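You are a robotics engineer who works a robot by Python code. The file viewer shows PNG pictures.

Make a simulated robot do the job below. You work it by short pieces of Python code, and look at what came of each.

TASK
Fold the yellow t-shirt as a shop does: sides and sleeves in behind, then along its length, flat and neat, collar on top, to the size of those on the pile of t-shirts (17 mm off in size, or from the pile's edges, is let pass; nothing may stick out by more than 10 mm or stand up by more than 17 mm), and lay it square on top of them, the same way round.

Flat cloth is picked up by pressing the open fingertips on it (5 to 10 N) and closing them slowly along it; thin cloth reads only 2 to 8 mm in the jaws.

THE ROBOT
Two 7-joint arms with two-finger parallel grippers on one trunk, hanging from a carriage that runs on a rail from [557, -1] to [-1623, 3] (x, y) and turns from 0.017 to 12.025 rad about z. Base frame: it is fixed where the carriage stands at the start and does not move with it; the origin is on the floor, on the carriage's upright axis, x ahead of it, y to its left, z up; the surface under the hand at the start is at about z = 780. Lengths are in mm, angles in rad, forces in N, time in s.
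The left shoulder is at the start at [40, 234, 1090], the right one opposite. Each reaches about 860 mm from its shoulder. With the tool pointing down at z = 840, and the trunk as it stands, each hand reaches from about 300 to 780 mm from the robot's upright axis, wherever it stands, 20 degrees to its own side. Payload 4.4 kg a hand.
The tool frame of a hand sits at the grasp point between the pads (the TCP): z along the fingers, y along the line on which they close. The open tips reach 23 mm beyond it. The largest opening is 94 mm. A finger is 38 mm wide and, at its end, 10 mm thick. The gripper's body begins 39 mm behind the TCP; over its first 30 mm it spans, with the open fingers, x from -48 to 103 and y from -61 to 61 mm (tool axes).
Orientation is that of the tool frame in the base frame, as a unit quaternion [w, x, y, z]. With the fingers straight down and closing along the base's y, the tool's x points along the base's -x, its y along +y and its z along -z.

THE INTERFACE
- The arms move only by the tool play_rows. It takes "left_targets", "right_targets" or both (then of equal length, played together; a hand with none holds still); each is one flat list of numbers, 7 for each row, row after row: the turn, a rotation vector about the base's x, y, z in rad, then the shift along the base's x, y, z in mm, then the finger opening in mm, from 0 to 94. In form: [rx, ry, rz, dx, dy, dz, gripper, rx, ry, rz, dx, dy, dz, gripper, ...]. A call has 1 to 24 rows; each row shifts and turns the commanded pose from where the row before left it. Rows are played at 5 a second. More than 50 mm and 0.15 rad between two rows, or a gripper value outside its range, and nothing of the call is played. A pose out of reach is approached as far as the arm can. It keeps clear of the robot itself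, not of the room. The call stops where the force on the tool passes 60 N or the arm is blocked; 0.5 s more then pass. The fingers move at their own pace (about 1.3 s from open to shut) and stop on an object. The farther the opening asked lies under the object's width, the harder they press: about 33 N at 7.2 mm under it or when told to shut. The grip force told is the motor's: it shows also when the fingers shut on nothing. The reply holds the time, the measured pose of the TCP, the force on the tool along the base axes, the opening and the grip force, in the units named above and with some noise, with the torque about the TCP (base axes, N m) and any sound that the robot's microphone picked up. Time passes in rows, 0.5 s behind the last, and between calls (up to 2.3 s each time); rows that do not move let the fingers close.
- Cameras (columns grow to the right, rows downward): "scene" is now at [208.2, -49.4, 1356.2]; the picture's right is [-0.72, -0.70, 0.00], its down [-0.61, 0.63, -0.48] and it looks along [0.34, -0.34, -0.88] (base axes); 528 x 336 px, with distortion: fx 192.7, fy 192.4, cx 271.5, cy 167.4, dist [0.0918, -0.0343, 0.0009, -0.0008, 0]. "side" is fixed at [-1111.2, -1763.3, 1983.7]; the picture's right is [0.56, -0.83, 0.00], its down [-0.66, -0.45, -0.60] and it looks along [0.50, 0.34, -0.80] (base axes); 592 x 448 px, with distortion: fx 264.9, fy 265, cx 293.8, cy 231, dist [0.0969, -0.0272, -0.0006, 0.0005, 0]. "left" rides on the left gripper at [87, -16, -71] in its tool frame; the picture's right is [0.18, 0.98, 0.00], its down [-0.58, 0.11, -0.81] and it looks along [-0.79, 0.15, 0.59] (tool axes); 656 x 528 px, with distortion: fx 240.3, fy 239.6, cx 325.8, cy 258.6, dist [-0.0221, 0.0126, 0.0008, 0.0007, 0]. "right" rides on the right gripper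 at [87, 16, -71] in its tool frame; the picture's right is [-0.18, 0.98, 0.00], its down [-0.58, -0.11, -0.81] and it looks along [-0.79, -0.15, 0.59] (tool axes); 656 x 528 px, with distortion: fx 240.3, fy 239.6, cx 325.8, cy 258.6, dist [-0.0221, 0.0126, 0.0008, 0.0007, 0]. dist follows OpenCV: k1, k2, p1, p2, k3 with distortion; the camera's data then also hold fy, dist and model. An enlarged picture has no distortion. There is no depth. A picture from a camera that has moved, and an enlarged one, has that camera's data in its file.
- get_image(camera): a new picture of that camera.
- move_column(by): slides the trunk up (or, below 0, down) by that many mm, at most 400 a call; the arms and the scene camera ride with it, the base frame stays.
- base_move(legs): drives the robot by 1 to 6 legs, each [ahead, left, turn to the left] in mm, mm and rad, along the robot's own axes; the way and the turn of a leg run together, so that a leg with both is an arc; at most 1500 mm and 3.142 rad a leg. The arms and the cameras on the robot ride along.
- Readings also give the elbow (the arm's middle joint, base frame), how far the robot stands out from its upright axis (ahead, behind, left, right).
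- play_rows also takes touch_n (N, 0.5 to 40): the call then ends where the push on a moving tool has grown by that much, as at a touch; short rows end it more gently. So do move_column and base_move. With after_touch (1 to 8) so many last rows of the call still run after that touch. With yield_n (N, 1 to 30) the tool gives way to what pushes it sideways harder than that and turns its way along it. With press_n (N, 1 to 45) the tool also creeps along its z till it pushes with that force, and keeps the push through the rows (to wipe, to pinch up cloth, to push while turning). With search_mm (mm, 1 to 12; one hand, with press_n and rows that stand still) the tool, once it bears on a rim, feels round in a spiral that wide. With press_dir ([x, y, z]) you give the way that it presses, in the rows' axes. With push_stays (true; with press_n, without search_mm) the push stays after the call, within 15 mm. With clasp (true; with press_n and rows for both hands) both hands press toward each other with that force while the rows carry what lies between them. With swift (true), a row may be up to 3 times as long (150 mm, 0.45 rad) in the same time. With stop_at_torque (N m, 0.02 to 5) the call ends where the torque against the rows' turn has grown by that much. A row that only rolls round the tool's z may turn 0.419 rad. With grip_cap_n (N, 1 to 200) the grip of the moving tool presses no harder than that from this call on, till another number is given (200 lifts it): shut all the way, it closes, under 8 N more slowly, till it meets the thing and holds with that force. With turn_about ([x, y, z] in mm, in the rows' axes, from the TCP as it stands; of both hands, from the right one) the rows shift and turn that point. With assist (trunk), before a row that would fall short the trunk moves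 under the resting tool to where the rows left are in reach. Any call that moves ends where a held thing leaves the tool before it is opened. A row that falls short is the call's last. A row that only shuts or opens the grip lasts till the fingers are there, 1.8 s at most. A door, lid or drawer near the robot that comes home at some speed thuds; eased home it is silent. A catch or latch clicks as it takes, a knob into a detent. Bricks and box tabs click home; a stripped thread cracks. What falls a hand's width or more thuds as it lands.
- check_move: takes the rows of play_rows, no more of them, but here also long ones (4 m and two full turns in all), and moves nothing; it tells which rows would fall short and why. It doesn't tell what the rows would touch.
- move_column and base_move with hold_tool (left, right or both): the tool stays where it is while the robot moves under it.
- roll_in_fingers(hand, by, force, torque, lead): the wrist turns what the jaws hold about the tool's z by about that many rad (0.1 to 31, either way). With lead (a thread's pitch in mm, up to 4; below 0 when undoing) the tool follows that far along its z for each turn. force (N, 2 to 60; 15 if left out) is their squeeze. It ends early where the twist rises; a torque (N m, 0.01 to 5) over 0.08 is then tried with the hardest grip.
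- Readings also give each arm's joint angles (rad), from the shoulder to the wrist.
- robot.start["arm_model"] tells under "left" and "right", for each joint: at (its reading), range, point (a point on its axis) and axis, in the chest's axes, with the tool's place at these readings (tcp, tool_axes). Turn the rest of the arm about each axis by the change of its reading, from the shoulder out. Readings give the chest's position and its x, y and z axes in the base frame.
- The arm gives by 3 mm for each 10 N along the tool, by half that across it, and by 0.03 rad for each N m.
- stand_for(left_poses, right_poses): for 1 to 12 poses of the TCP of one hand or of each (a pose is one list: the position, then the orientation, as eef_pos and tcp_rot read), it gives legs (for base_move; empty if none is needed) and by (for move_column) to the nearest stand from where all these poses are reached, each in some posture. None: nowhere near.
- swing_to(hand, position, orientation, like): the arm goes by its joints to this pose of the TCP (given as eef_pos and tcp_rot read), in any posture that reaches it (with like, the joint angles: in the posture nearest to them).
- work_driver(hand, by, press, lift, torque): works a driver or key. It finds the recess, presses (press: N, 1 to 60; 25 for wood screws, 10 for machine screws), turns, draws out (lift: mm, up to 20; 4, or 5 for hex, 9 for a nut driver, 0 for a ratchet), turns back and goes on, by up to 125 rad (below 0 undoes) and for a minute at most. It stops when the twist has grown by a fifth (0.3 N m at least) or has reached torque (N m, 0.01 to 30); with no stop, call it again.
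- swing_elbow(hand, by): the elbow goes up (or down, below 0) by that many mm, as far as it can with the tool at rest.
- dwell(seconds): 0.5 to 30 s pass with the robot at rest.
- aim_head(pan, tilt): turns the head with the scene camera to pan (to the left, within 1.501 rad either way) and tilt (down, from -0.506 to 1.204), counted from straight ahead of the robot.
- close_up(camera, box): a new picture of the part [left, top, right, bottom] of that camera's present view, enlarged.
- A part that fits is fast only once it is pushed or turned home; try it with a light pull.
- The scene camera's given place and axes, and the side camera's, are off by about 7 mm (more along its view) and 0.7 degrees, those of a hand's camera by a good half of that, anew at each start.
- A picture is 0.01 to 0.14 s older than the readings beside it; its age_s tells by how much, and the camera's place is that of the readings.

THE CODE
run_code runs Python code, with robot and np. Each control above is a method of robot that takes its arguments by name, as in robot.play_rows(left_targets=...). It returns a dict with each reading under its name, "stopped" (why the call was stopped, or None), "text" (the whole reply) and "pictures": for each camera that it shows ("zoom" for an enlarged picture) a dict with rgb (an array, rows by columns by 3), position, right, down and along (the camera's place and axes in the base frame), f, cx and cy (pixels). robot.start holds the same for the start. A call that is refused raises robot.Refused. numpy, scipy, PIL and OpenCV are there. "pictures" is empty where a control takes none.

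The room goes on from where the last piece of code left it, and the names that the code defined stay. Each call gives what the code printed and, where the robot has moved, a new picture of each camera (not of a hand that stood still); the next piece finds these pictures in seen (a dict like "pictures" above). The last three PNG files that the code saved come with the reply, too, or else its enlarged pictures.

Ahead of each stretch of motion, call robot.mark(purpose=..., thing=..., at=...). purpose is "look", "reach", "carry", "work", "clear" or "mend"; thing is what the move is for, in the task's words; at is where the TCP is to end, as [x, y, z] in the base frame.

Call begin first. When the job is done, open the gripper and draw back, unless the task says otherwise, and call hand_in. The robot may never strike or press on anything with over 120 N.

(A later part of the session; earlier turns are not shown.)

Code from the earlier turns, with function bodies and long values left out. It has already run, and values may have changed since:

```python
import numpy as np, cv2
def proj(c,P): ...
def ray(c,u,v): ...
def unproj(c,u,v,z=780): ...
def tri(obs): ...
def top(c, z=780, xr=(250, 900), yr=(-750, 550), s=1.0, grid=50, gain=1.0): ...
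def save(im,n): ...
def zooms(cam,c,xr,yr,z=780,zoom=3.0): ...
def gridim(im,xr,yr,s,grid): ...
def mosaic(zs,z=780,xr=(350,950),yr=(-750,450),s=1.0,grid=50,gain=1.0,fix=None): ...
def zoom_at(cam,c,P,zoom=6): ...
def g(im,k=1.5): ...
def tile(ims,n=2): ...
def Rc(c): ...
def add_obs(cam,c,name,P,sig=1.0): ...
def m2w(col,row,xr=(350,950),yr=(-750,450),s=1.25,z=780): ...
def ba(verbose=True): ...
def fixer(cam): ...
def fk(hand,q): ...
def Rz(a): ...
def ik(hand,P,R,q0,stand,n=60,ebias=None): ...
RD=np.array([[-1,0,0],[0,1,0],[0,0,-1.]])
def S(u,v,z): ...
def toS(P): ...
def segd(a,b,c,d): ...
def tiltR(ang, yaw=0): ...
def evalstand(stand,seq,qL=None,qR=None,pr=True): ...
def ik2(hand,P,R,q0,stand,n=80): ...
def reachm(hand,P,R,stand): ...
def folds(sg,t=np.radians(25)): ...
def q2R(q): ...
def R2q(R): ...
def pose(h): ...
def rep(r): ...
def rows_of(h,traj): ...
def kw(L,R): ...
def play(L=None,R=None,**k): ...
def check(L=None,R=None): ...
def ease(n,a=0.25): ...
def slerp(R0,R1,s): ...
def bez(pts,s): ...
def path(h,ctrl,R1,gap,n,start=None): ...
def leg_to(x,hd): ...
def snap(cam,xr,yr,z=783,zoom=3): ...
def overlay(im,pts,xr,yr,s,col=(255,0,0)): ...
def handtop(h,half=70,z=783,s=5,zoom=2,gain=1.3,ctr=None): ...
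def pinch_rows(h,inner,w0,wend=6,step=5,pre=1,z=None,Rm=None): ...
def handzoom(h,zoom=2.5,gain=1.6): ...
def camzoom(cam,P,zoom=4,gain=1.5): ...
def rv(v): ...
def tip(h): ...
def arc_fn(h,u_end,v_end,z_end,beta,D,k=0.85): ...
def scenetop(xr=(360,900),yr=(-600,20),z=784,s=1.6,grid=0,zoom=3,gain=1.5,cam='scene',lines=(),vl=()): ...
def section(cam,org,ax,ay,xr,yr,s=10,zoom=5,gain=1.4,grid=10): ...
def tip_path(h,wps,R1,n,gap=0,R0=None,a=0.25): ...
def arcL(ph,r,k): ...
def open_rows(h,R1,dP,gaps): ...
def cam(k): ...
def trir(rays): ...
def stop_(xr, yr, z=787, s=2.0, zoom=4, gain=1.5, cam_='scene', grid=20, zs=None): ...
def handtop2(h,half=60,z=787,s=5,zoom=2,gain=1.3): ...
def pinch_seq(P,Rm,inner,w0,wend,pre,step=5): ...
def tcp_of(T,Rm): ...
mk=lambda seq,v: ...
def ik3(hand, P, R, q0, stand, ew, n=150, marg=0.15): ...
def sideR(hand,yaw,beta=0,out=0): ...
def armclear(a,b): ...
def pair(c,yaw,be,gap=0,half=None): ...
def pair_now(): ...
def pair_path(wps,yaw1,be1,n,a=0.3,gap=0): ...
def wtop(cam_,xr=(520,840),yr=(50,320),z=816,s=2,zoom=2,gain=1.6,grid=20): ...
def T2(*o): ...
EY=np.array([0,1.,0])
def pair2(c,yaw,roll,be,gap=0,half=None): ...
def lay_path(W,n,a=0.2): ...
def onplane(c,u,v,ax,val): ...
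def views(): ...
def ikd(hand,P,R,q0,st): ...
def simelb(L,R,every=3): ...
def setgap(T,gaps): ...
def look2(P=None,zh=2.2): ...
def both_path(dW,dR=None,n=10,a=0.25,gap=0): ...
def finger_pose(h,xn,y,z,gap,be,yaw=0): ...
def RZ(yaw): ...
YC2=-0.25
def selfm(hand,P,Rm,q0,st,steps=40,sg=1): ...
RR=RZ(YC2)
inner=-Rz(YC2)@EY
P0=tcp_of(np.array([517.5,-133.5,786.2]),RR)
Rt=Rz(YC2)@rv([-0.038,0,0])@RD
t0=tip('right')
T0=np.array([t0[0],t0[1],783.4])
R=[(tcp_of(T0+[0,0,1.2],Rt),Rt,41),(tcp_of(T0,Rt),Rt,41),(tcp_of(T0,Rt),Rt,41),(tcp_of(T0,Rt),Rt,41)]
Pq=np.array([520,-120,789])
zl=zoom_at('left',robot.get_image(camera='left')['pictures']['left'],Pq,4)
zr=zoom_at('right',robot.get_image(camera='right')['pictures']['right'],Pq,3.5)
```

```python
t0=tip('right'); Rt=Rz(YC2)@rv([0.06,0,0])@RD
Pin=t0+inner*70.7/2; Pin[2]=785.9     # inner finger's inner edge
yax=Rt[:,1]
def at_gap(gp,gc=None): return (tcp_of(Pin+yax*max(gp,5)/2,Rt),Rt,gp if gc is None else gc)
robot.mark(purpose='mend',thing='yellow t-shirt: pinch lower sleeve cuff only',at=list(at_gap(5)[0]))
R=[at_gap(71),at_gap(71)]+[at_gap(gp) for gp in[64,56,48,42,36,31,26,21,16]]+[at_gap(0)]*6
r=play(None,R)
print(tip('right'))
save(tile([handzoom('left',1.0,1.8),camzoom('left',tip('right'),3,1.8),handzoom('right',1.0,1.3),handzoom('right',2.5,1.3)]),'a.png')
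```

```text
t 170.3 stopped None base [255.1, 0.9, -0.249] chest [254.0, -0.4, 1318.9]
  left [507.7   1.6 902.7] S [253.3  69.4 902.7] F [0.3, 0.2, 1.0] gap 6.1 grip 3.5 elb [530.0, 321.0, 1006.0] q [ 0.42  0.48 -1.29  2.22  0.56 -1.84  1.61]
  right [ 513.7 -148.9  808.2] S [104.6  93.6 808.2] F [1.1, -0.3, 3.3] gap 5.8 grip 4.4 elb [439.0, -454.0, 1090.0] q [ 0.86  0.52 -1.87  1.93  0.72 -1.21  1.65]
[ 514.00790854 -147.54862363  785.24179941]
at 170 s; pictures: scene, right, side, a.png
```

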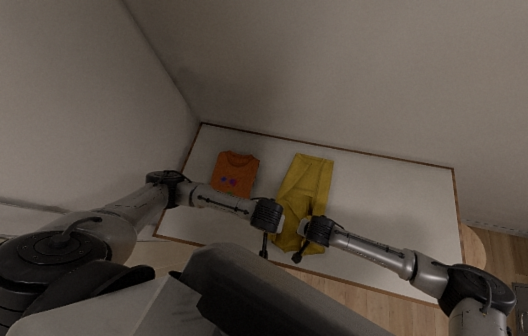

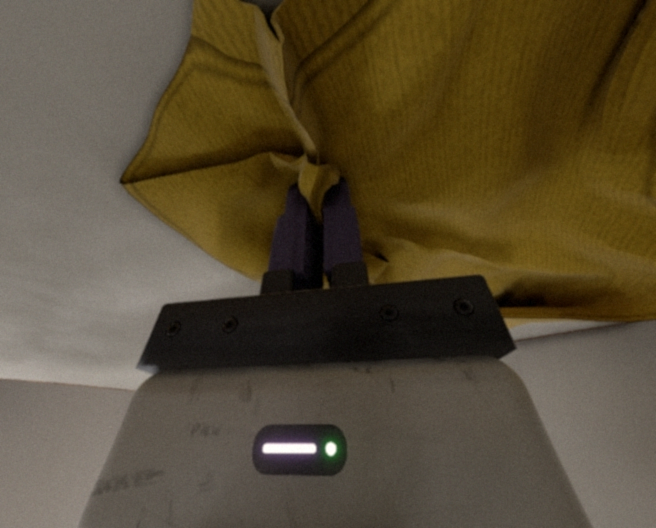

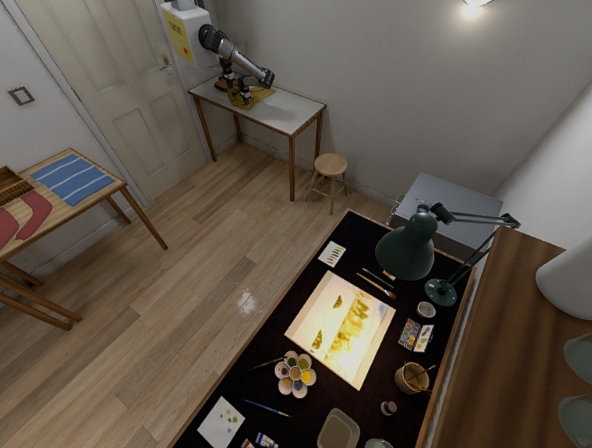

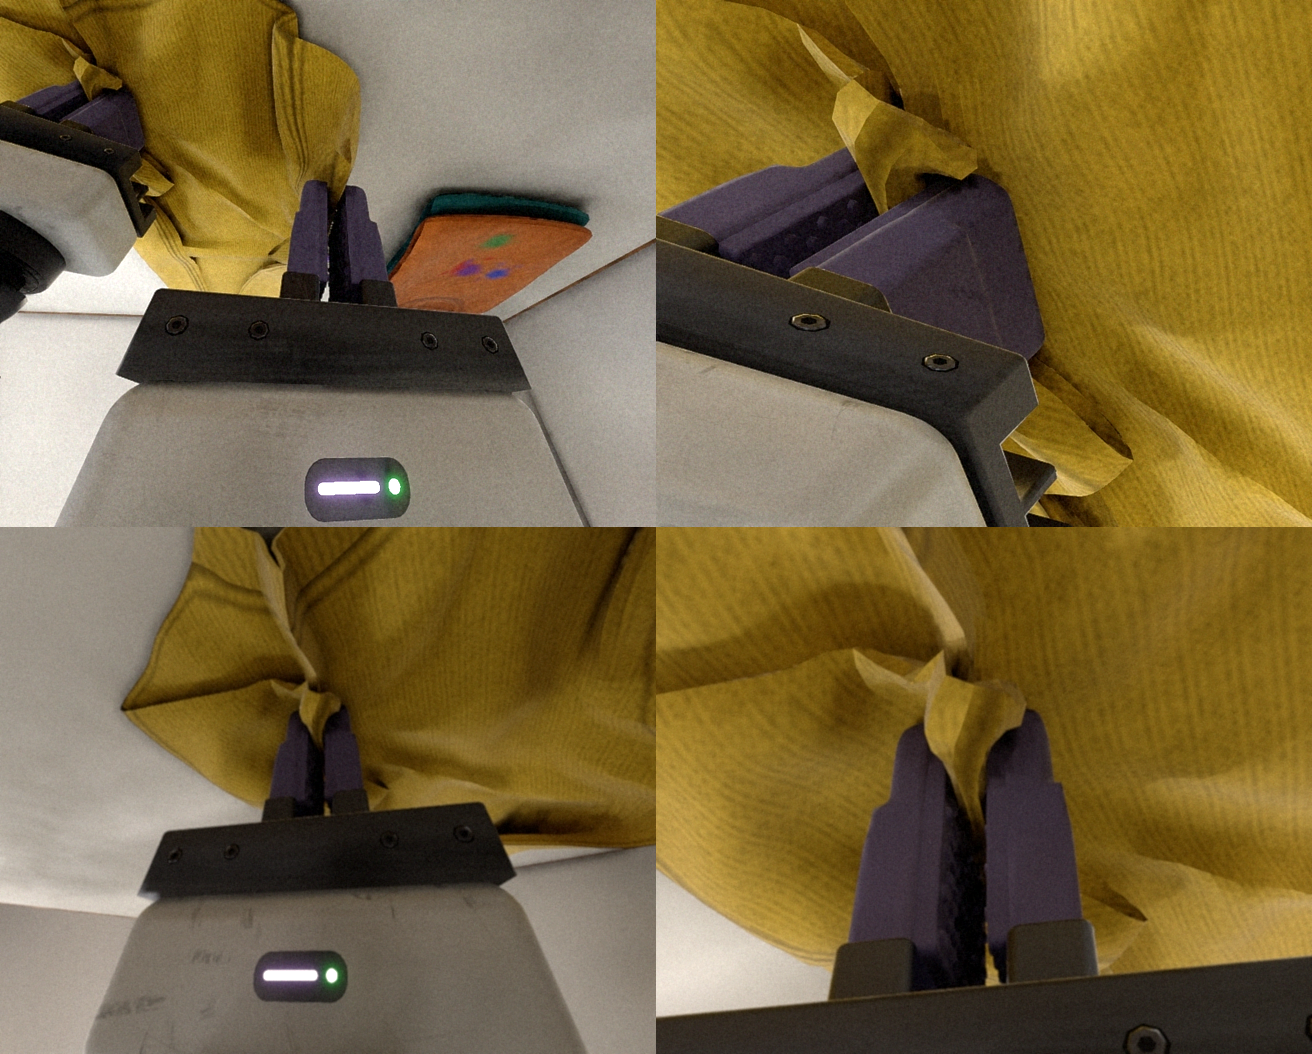

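```python
t0=tip('right'); Rt=RZ(YC2)
robot.mark(purpose='mend',thing='yellow t-shirt: shift the grip up the standing cuff',at=list(t0+[0,6,32]))
c1=t0-inner*6
R=[(tcp_of(t0-inner*3+[0,0,1],pose('right')[1]),pose('right')[1],16),(tcp_of(c1+[0,0,2],Rt),Rt,27),(tcp_of(c1+[0,0,3],Rt),Rt,27),(tcp_of(c1+[0,0,6],Rt),Rt,27),(tcp_of(c1+[0,0,9.5],Rt),Rt,27),(tcp_of(c1+[0,0,9.5],Rt),Rt,27)]
r=play(None,R)
print(tip('right'))
save(tile([camzoom('left',tip('right'),3,1.8),handzoom('right',3,1.4),handzoom('right',1.2,1.3),camzoom('side',[513,-120,790],6,1.7)]),'a.png')
```

```text
t 171.6 stopped None base [255.1, 0.9, -0.249] chest [253.9, -0.6, 1318.6]
  left [507.5   1.4 902.8] S [253.1  69.2 902.8] F [0.4, 0.6, -0.1] gap 6.1 grip 4.5 elb [531.0, 321.0, 1006.0] q [ 0.42  0.48 -1.29  2.22  0.56 -1.84  1.61]
  right [ 515.2 -142.2  816.5] S [111.5  94.3 816.5] F [-1.9, -1.2, 0.4] gap 26.6 grip 0.1 elb [454.0, -442.0, 1092.0] q [ 0.89  0.47 -1.88  1.93  0.74 -1.29  1.68]
[ 515.14292833 -142.28560751  793.50023013]
at 172 s; pictures: scene, right, side, a.png
```

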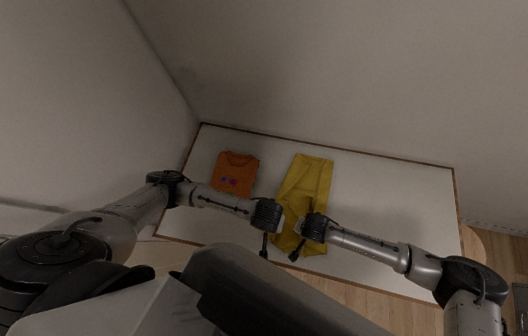

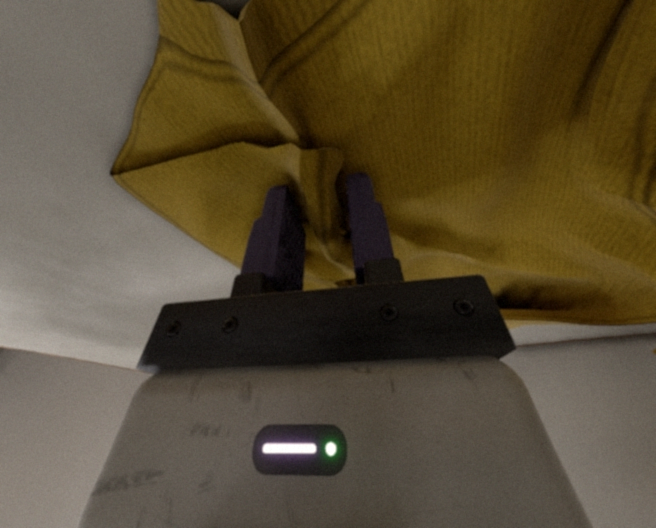

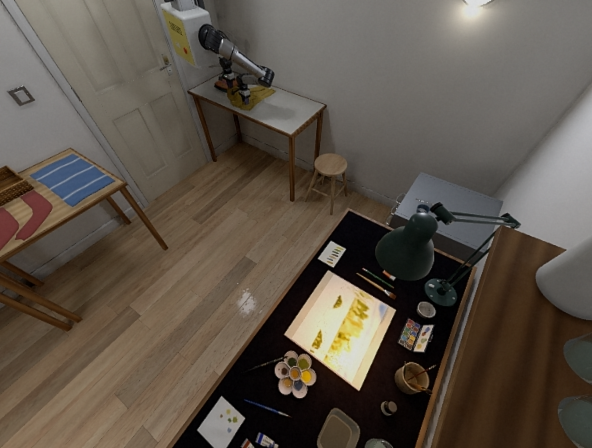

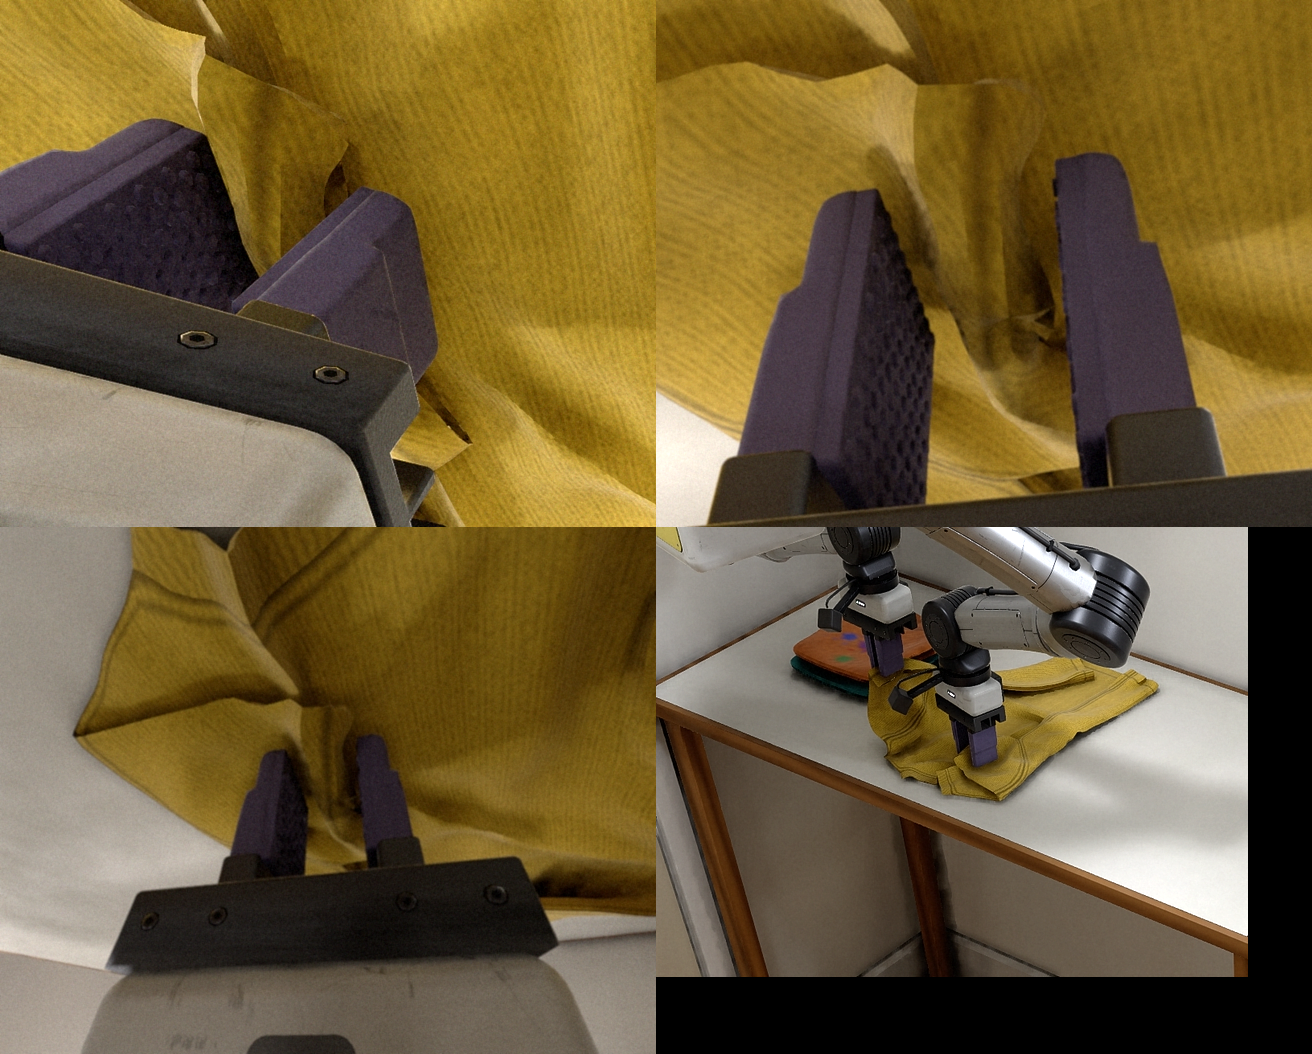

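```python
t0=tip('right'); c1=t0+inner*3; c1[2]=794.0
robot.mark(purpose='mend',thing='yellow t-shirt: lift lower sleeve by its cuff',at=list(c1+[0,0,50]))
R=[(tcp_of(t0+inner*1.5+[0,0,.5],Rt),Rt,20),(tcp_of(c1,Rt),Rt,14)]+[(tcp_of(c1,Rt),Rt,0)]*6
R+=[(tcp_of(c1+np.array([0,-4,28])*e,Rt),Rt,0) for e in ease(6)]
r=play(None,R)
print(tip('right'))
save(tile([camzoom('left',tip('right')-[0,0,10],2.5,1.8),handzoom('right',2.5,1.4),handzoom('right',1.0,1.3),camzoom('side',[513,-120,790],6,1.7)]),'a.png')
```

```text
t 175.2 stopped None base [255.1, 0.9, -0.249] chest [253.9, -0.4, 1318.6]
  left [507.5   1.6 902.7] S [253.3  69.2 902.7] F [0.2, -0.2, 0.5] gap 6.1 grip 3.8 elb [530.0, 321.0, 1006.0] q [ 0.42  0.48 -1.29  2.22  0.56 -1.84  1.61]
  right [ 514.8 -148.6  845.3] S [105.1  94.7 845.3] F [0.1, 1.0, 0.4] gap 4.0 grip 32.4 elb [454.0, -454.0, 1104.0] q [ 0.92  0.51 -1.86  2.02  0.78 -1.34  1.7 ]
[ 514.74277285 -148.6854727   822.30023001]
at 175 s; pictures: scene, right, side, a.png
```

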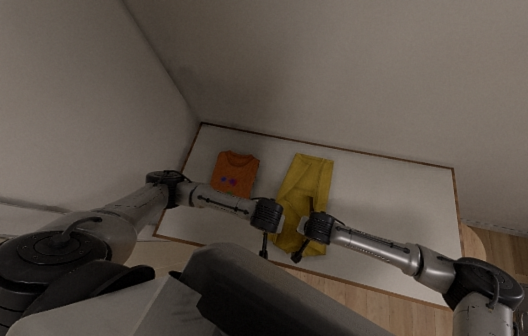

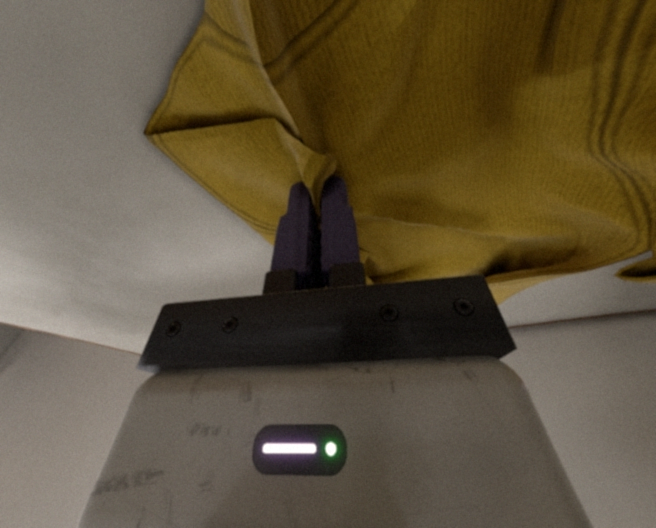

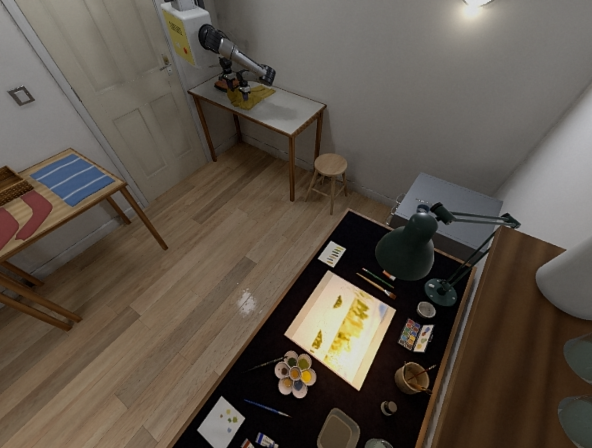

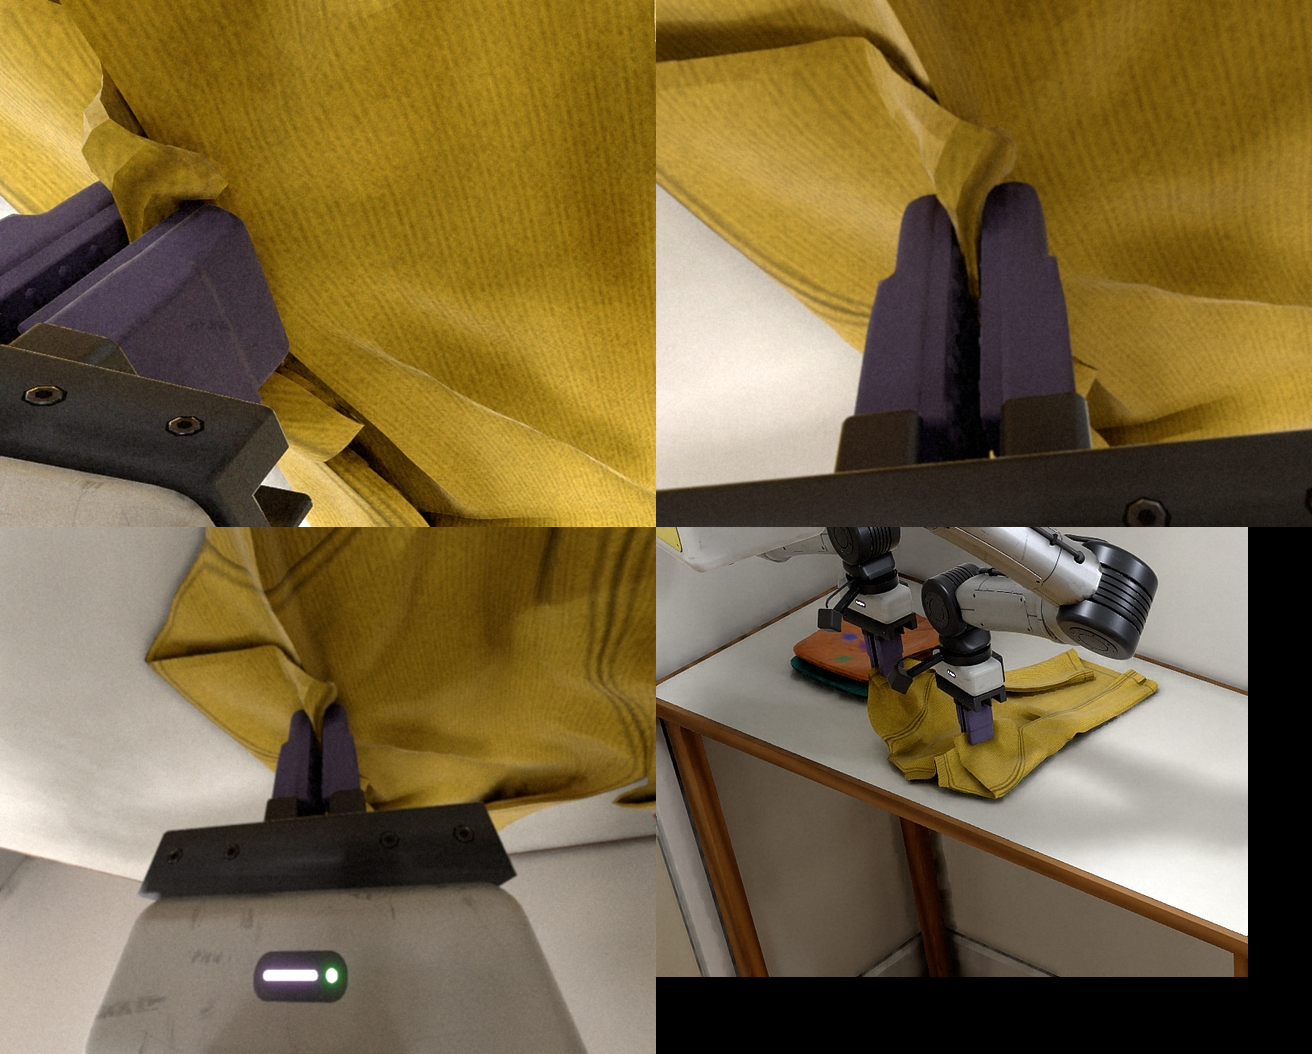

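```python
for yl,zl in[(5,830),(20,830),(20,812)]:
    L=tip_path('left',[[515,yl,zl]],RZ(-0.3),12,gap=0)
    R=tip_path('right',[[526,yl-222,815]],RZ(-0.03),12,gap=0)
    simelb(L,R,12)
check(L,R)
```

```text
11 0 0 [ 535.  331. 1012.] [ 436. -499. 1139.] [ 0.44  0.51 -1.38  2.1   0.53 -1.66  1.38] [ 1.    0.65 -1.93  2.    0.81 -1.2   1.37]
11 0 0 [ 533.  346. 1017.] [ 443. -489. 1133.] [ 0.43  0.55 -1.38  2.12  0.53 -1.65  1.38] [ 0.99  0.62 -1.92  2.    0.81 -1.22  1.4 ]
11 0 0 [ 529.  346. 1014.] [ 443. -489. 1133.] [ 0.42  0.55 -1.39  2.08  0.51 -1.6   1.36] [ 0.99  0.62 -1.92  2.    0.81 -1.22  1.4 ]
left_targets 12 max step 7.5 0.023
right_targets 12 max step 5.8 0.024
every row is in reach
at 175 s; pictures: scene, side
```

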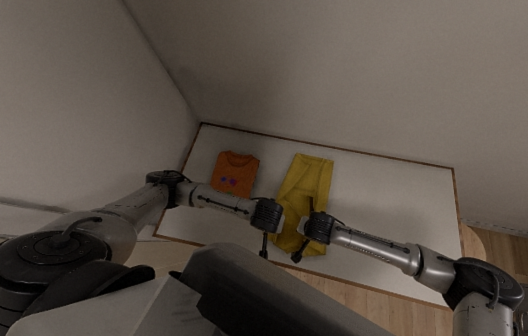

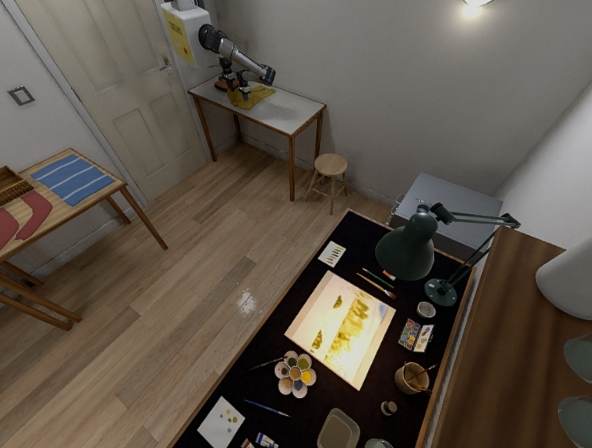

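```python
L=tip_path('left',[[514,8,876]],RZ(-0.2),9,gap=0)
R=tip_path('right',[[518,-172,858],[524,-205,870]],RZ(-0.08),9,gap=0)
robot.mark(purpose='mend',thing='yellow t-shirt: draw the panel taut',at=[524,-205,893])
r=play(L,R)
save(tile([handzoom('left',1.0,1.8),handzoom('right',1.0,1.3),handzoom('right',2.5,1.4),camzoom('side',[513,-120,820],6,1.7)]),'a.png')
```

```text
t 177.5 stopped None base [255.1, 0.9, -0.249] chest [253.9, -0.4, 1319.1]
  left [513.9   8.  899.2] S [260.4  74.7 899.2] F [0.5, 0.5, 0.3] gap 6.1 grip 3.5 elb [538.0, 331.0, 1014.0] q [ 0.44  0.51 -1.32  2.22  0.56 -1.79  1.5 ]
  right [ 523.8 -205.3  892. ] S [ 49.9 110.5 892. ] F [-0.7, 1.3, 0.5] gap 4.0 grip 33.0 elb [442.0, -505.0, 1156.0] q [ 1.05  0.66 -1.87  2.14  0.87 -1.32  1.46]
at 178 s; pictures: scene, right, left, side, a.png
```

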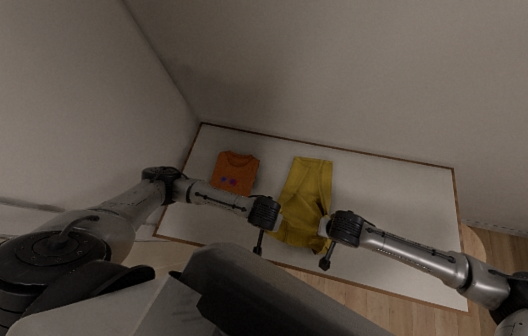

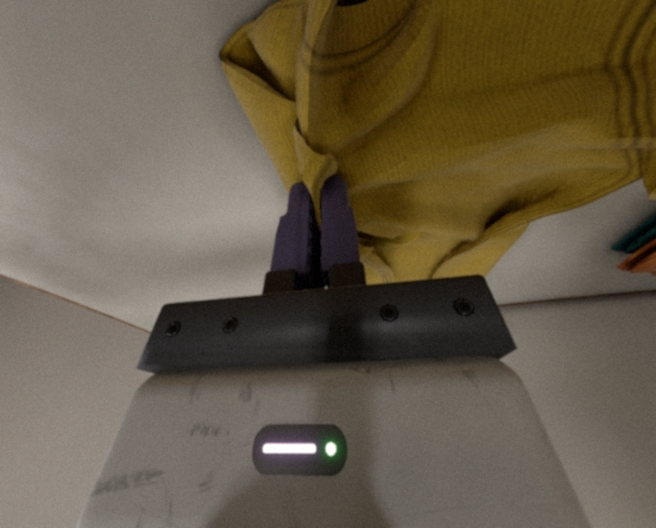

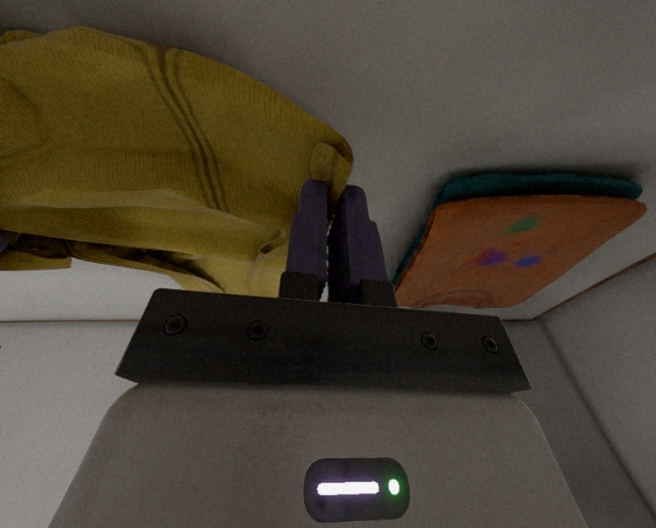

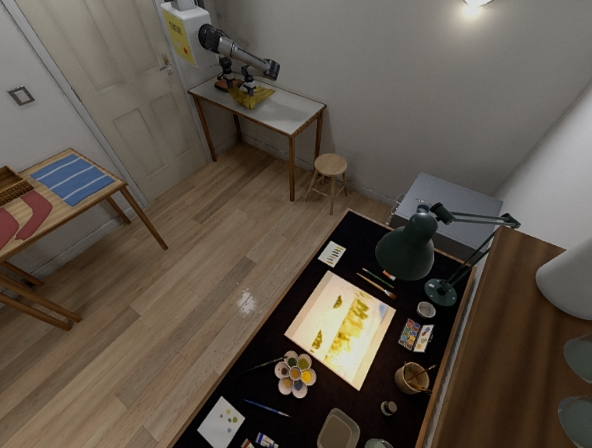

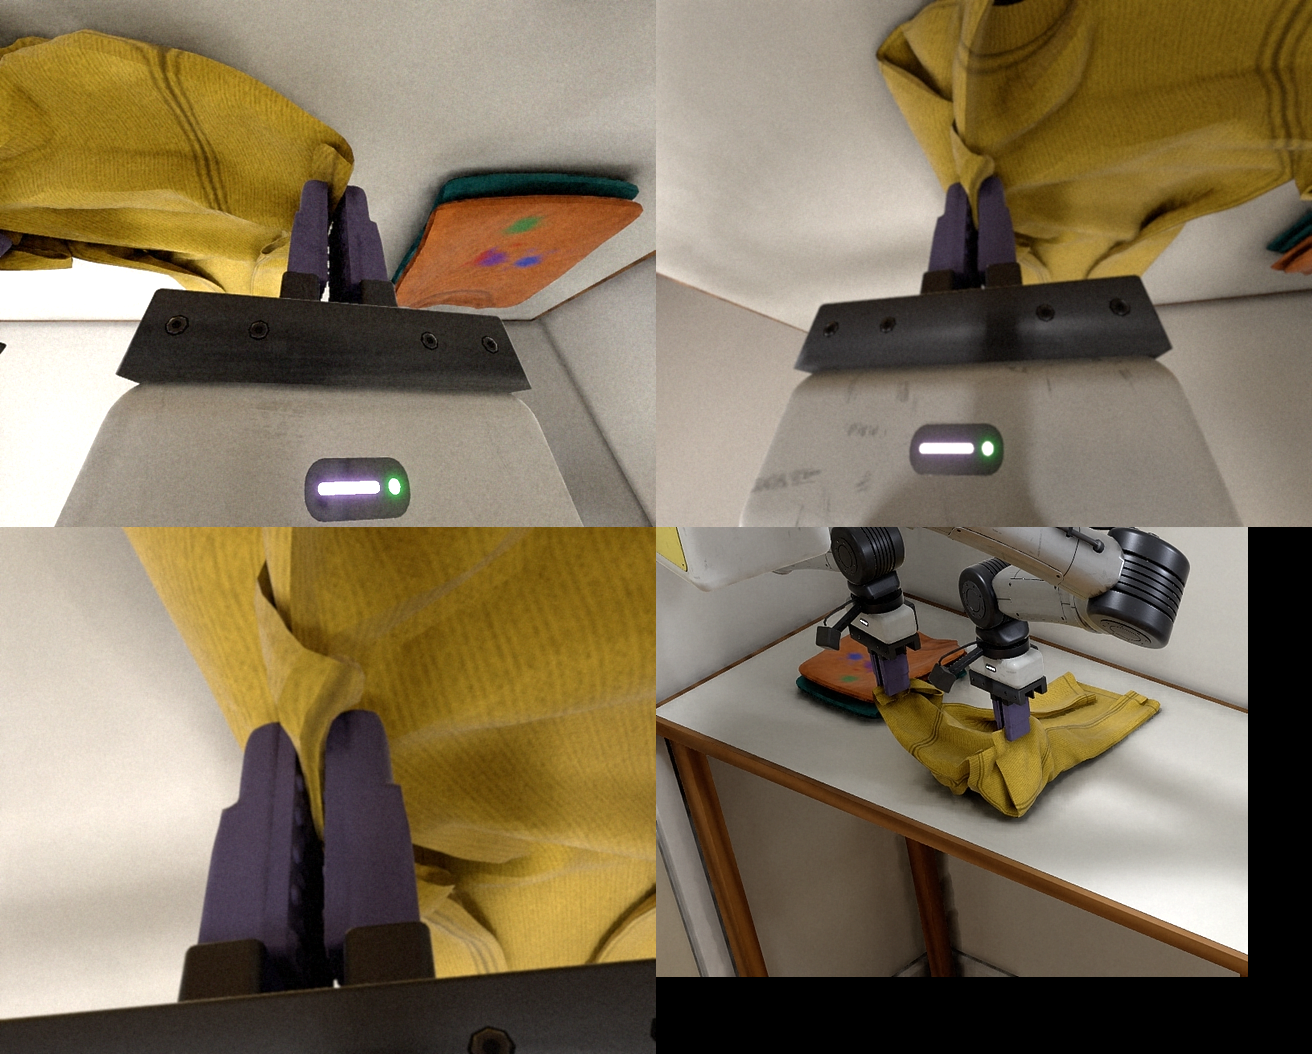

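```python
R=tip_path('right',[[526,-242,872]],RZ(-0.05),10,gap=0)
robot.mark(purpose='mend',thing='yellow t-shirt: let the panel slip out of the pinch',at=[526,-242,895])
r=play(None,R,grip_cap_n=2)
save(tile([handzoom('left',1.0,1.8),handzoom('right',1.0,1.3),handzoom('right',2.5,1.4),camzoom('side',[513,-120,820],6,1.7)]),'a.png')
```

```text
t 180.1 stopped None base [255.1, 0.9, -0.249] chest [253.9, -0.5, 1318.9]
  left [513.9   8.1 899.2] S [260.5  74.7 899.2] F [1.2, -0.9, 0.7] gap 6.1 grip 4.3 elb [538.0, 331.0, 1014.0] q [ 0.44  0.51 -1.32  2.22  0.56 -1.79  1.5 ]
  right [ 526.3 -241.9  895.6] S [ 13.9 117.5 895.6] F [-0.8, 1.7, 1.2] gap 5.0 grip 3.4 elb [423.0, -529.0, 1175.0] q [ 1.09  0.76 -1.89  2.14  0.9  -1.26  1.36]
at 180 s; pictures: scene, right, side, a.png
```

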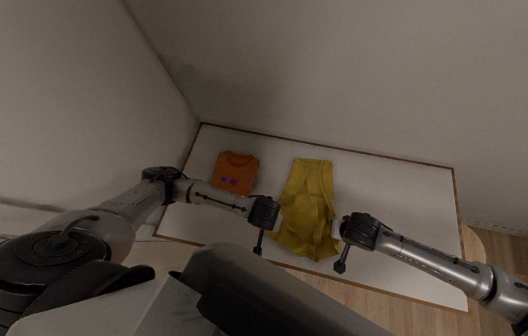

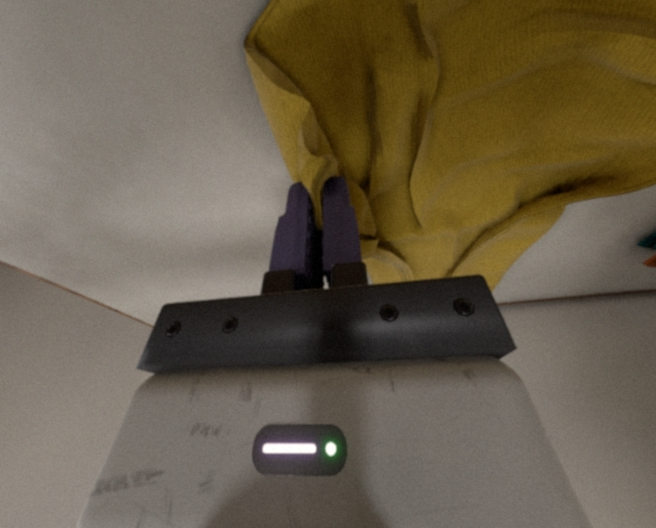

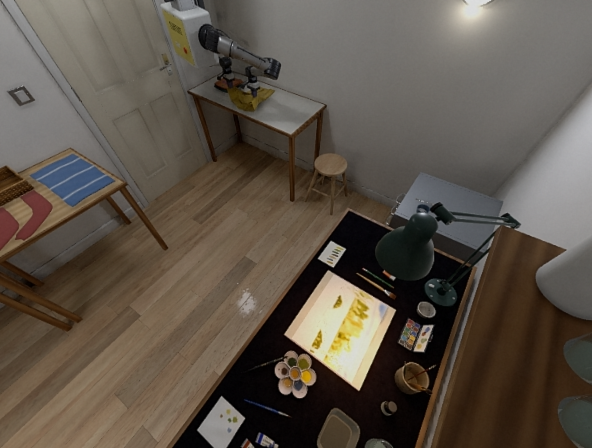

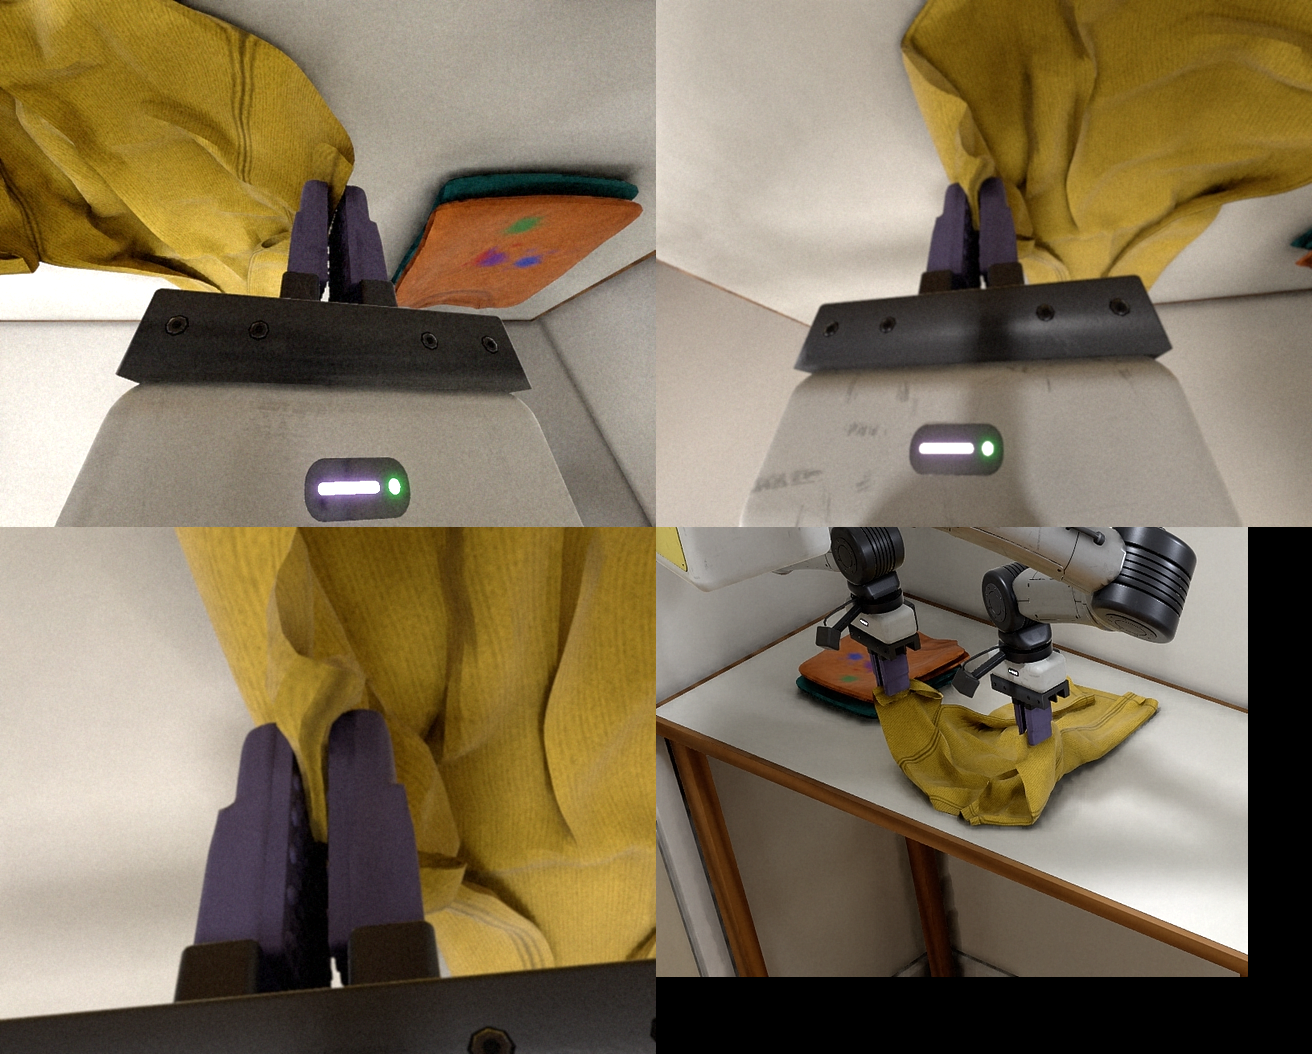

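```python
save(wtop('scene',xr=(380,880),yr=(-340,60),z=785,s=2,zoom=3,gain=1.6),'a.png')
```

```text
at 180 s; pictures: a.png
```

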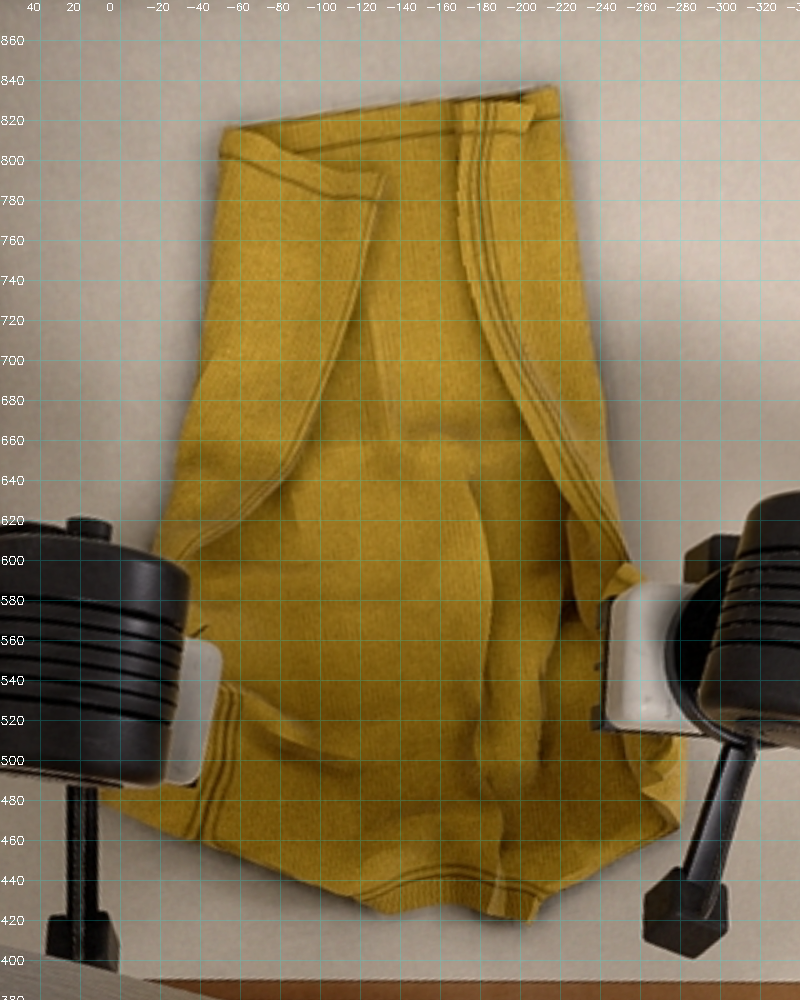

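```python
a=0.19; c=np.array([532,-187,0]); n_=Rz(a)@EY
TL=c+n_*196+[0,0,815]; TR=c-n_*196+[0,0,815]
print(TL,TR)
L=tip_path('left',[[505,8,858],TL],RZ(-0.345),16,gap=0)
R=tip_path('right',[[548,-335,862],TR],RZ(0.62),16,gap=0)
check(L,R); simelb(L,R,8)
robot.mark(purpose='mend',thing='yellow t-shirt: spread it flat by both cuffs',at=list(TR+[0,0,23]))
r=play(L,R,grip_cap_n=200)
save(wtop('scene',xr=(380,880),yr=(-420,60),z=785,s=2,zoom=3,gain=1.6),'a.png')
save(tile([handzoom('left',1.0,1.8),handzoom('right',1.0,1.3),camzoom('side',[560,-180,800],6,1.7)]),'b.png')
```

```text
[494.98365658   5.47283008 815.        ] [ 569.01634342 -379.47283008  815.        ]
left_targets 16 max step 6.2 0.012
right_targets 16 max step 14.7 0.054
every row is in reach
7 0 0 [ 533.  333. 1011.] [ 389. -563. 1214.] [ 0.43  0.51 -1.37  2.18  0.53 -1.73  1.44] [ 1.19  0.91 -1.97  2.04  0.99 -1.09  0.79]
15 0 0 [ 526.  331. 1006.] [ 394. -559. 1210.] [ 0.41  0.5  -1.42  2.08  0.48 -1.64  1.36] [ 1.19  0.89 -2.05  1.81  1.06 -0.92  0.29]
t 183.9 stopped None base [255.1, 0.9, -0.249] chest [253.9, -0.5, 1319.9]
  left [495.3   5.4 837.8] S [255.6  56.6 837.8] F [-0.7, -0.6, 0.8] gap 6.1 grip 4.1 elb [524.0, 332.0, 1007.0] q [ 0.4   0.5  -1.41  2.08  0.48 -1.63  1.35]
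  right [ 568.3 -380.1  838.2] S [-118.2  176.   838.2] F [-1.6, 0.2, 2.7] gap 3.8 grip 33.6 elb [392.0, -560.0, 1209.0] q [ 1.18  0.89 -2.03  1.81  1.06 -0.92  0.28]
at 184 s; pictures: scene, right, left, side, a.png, b.png
```

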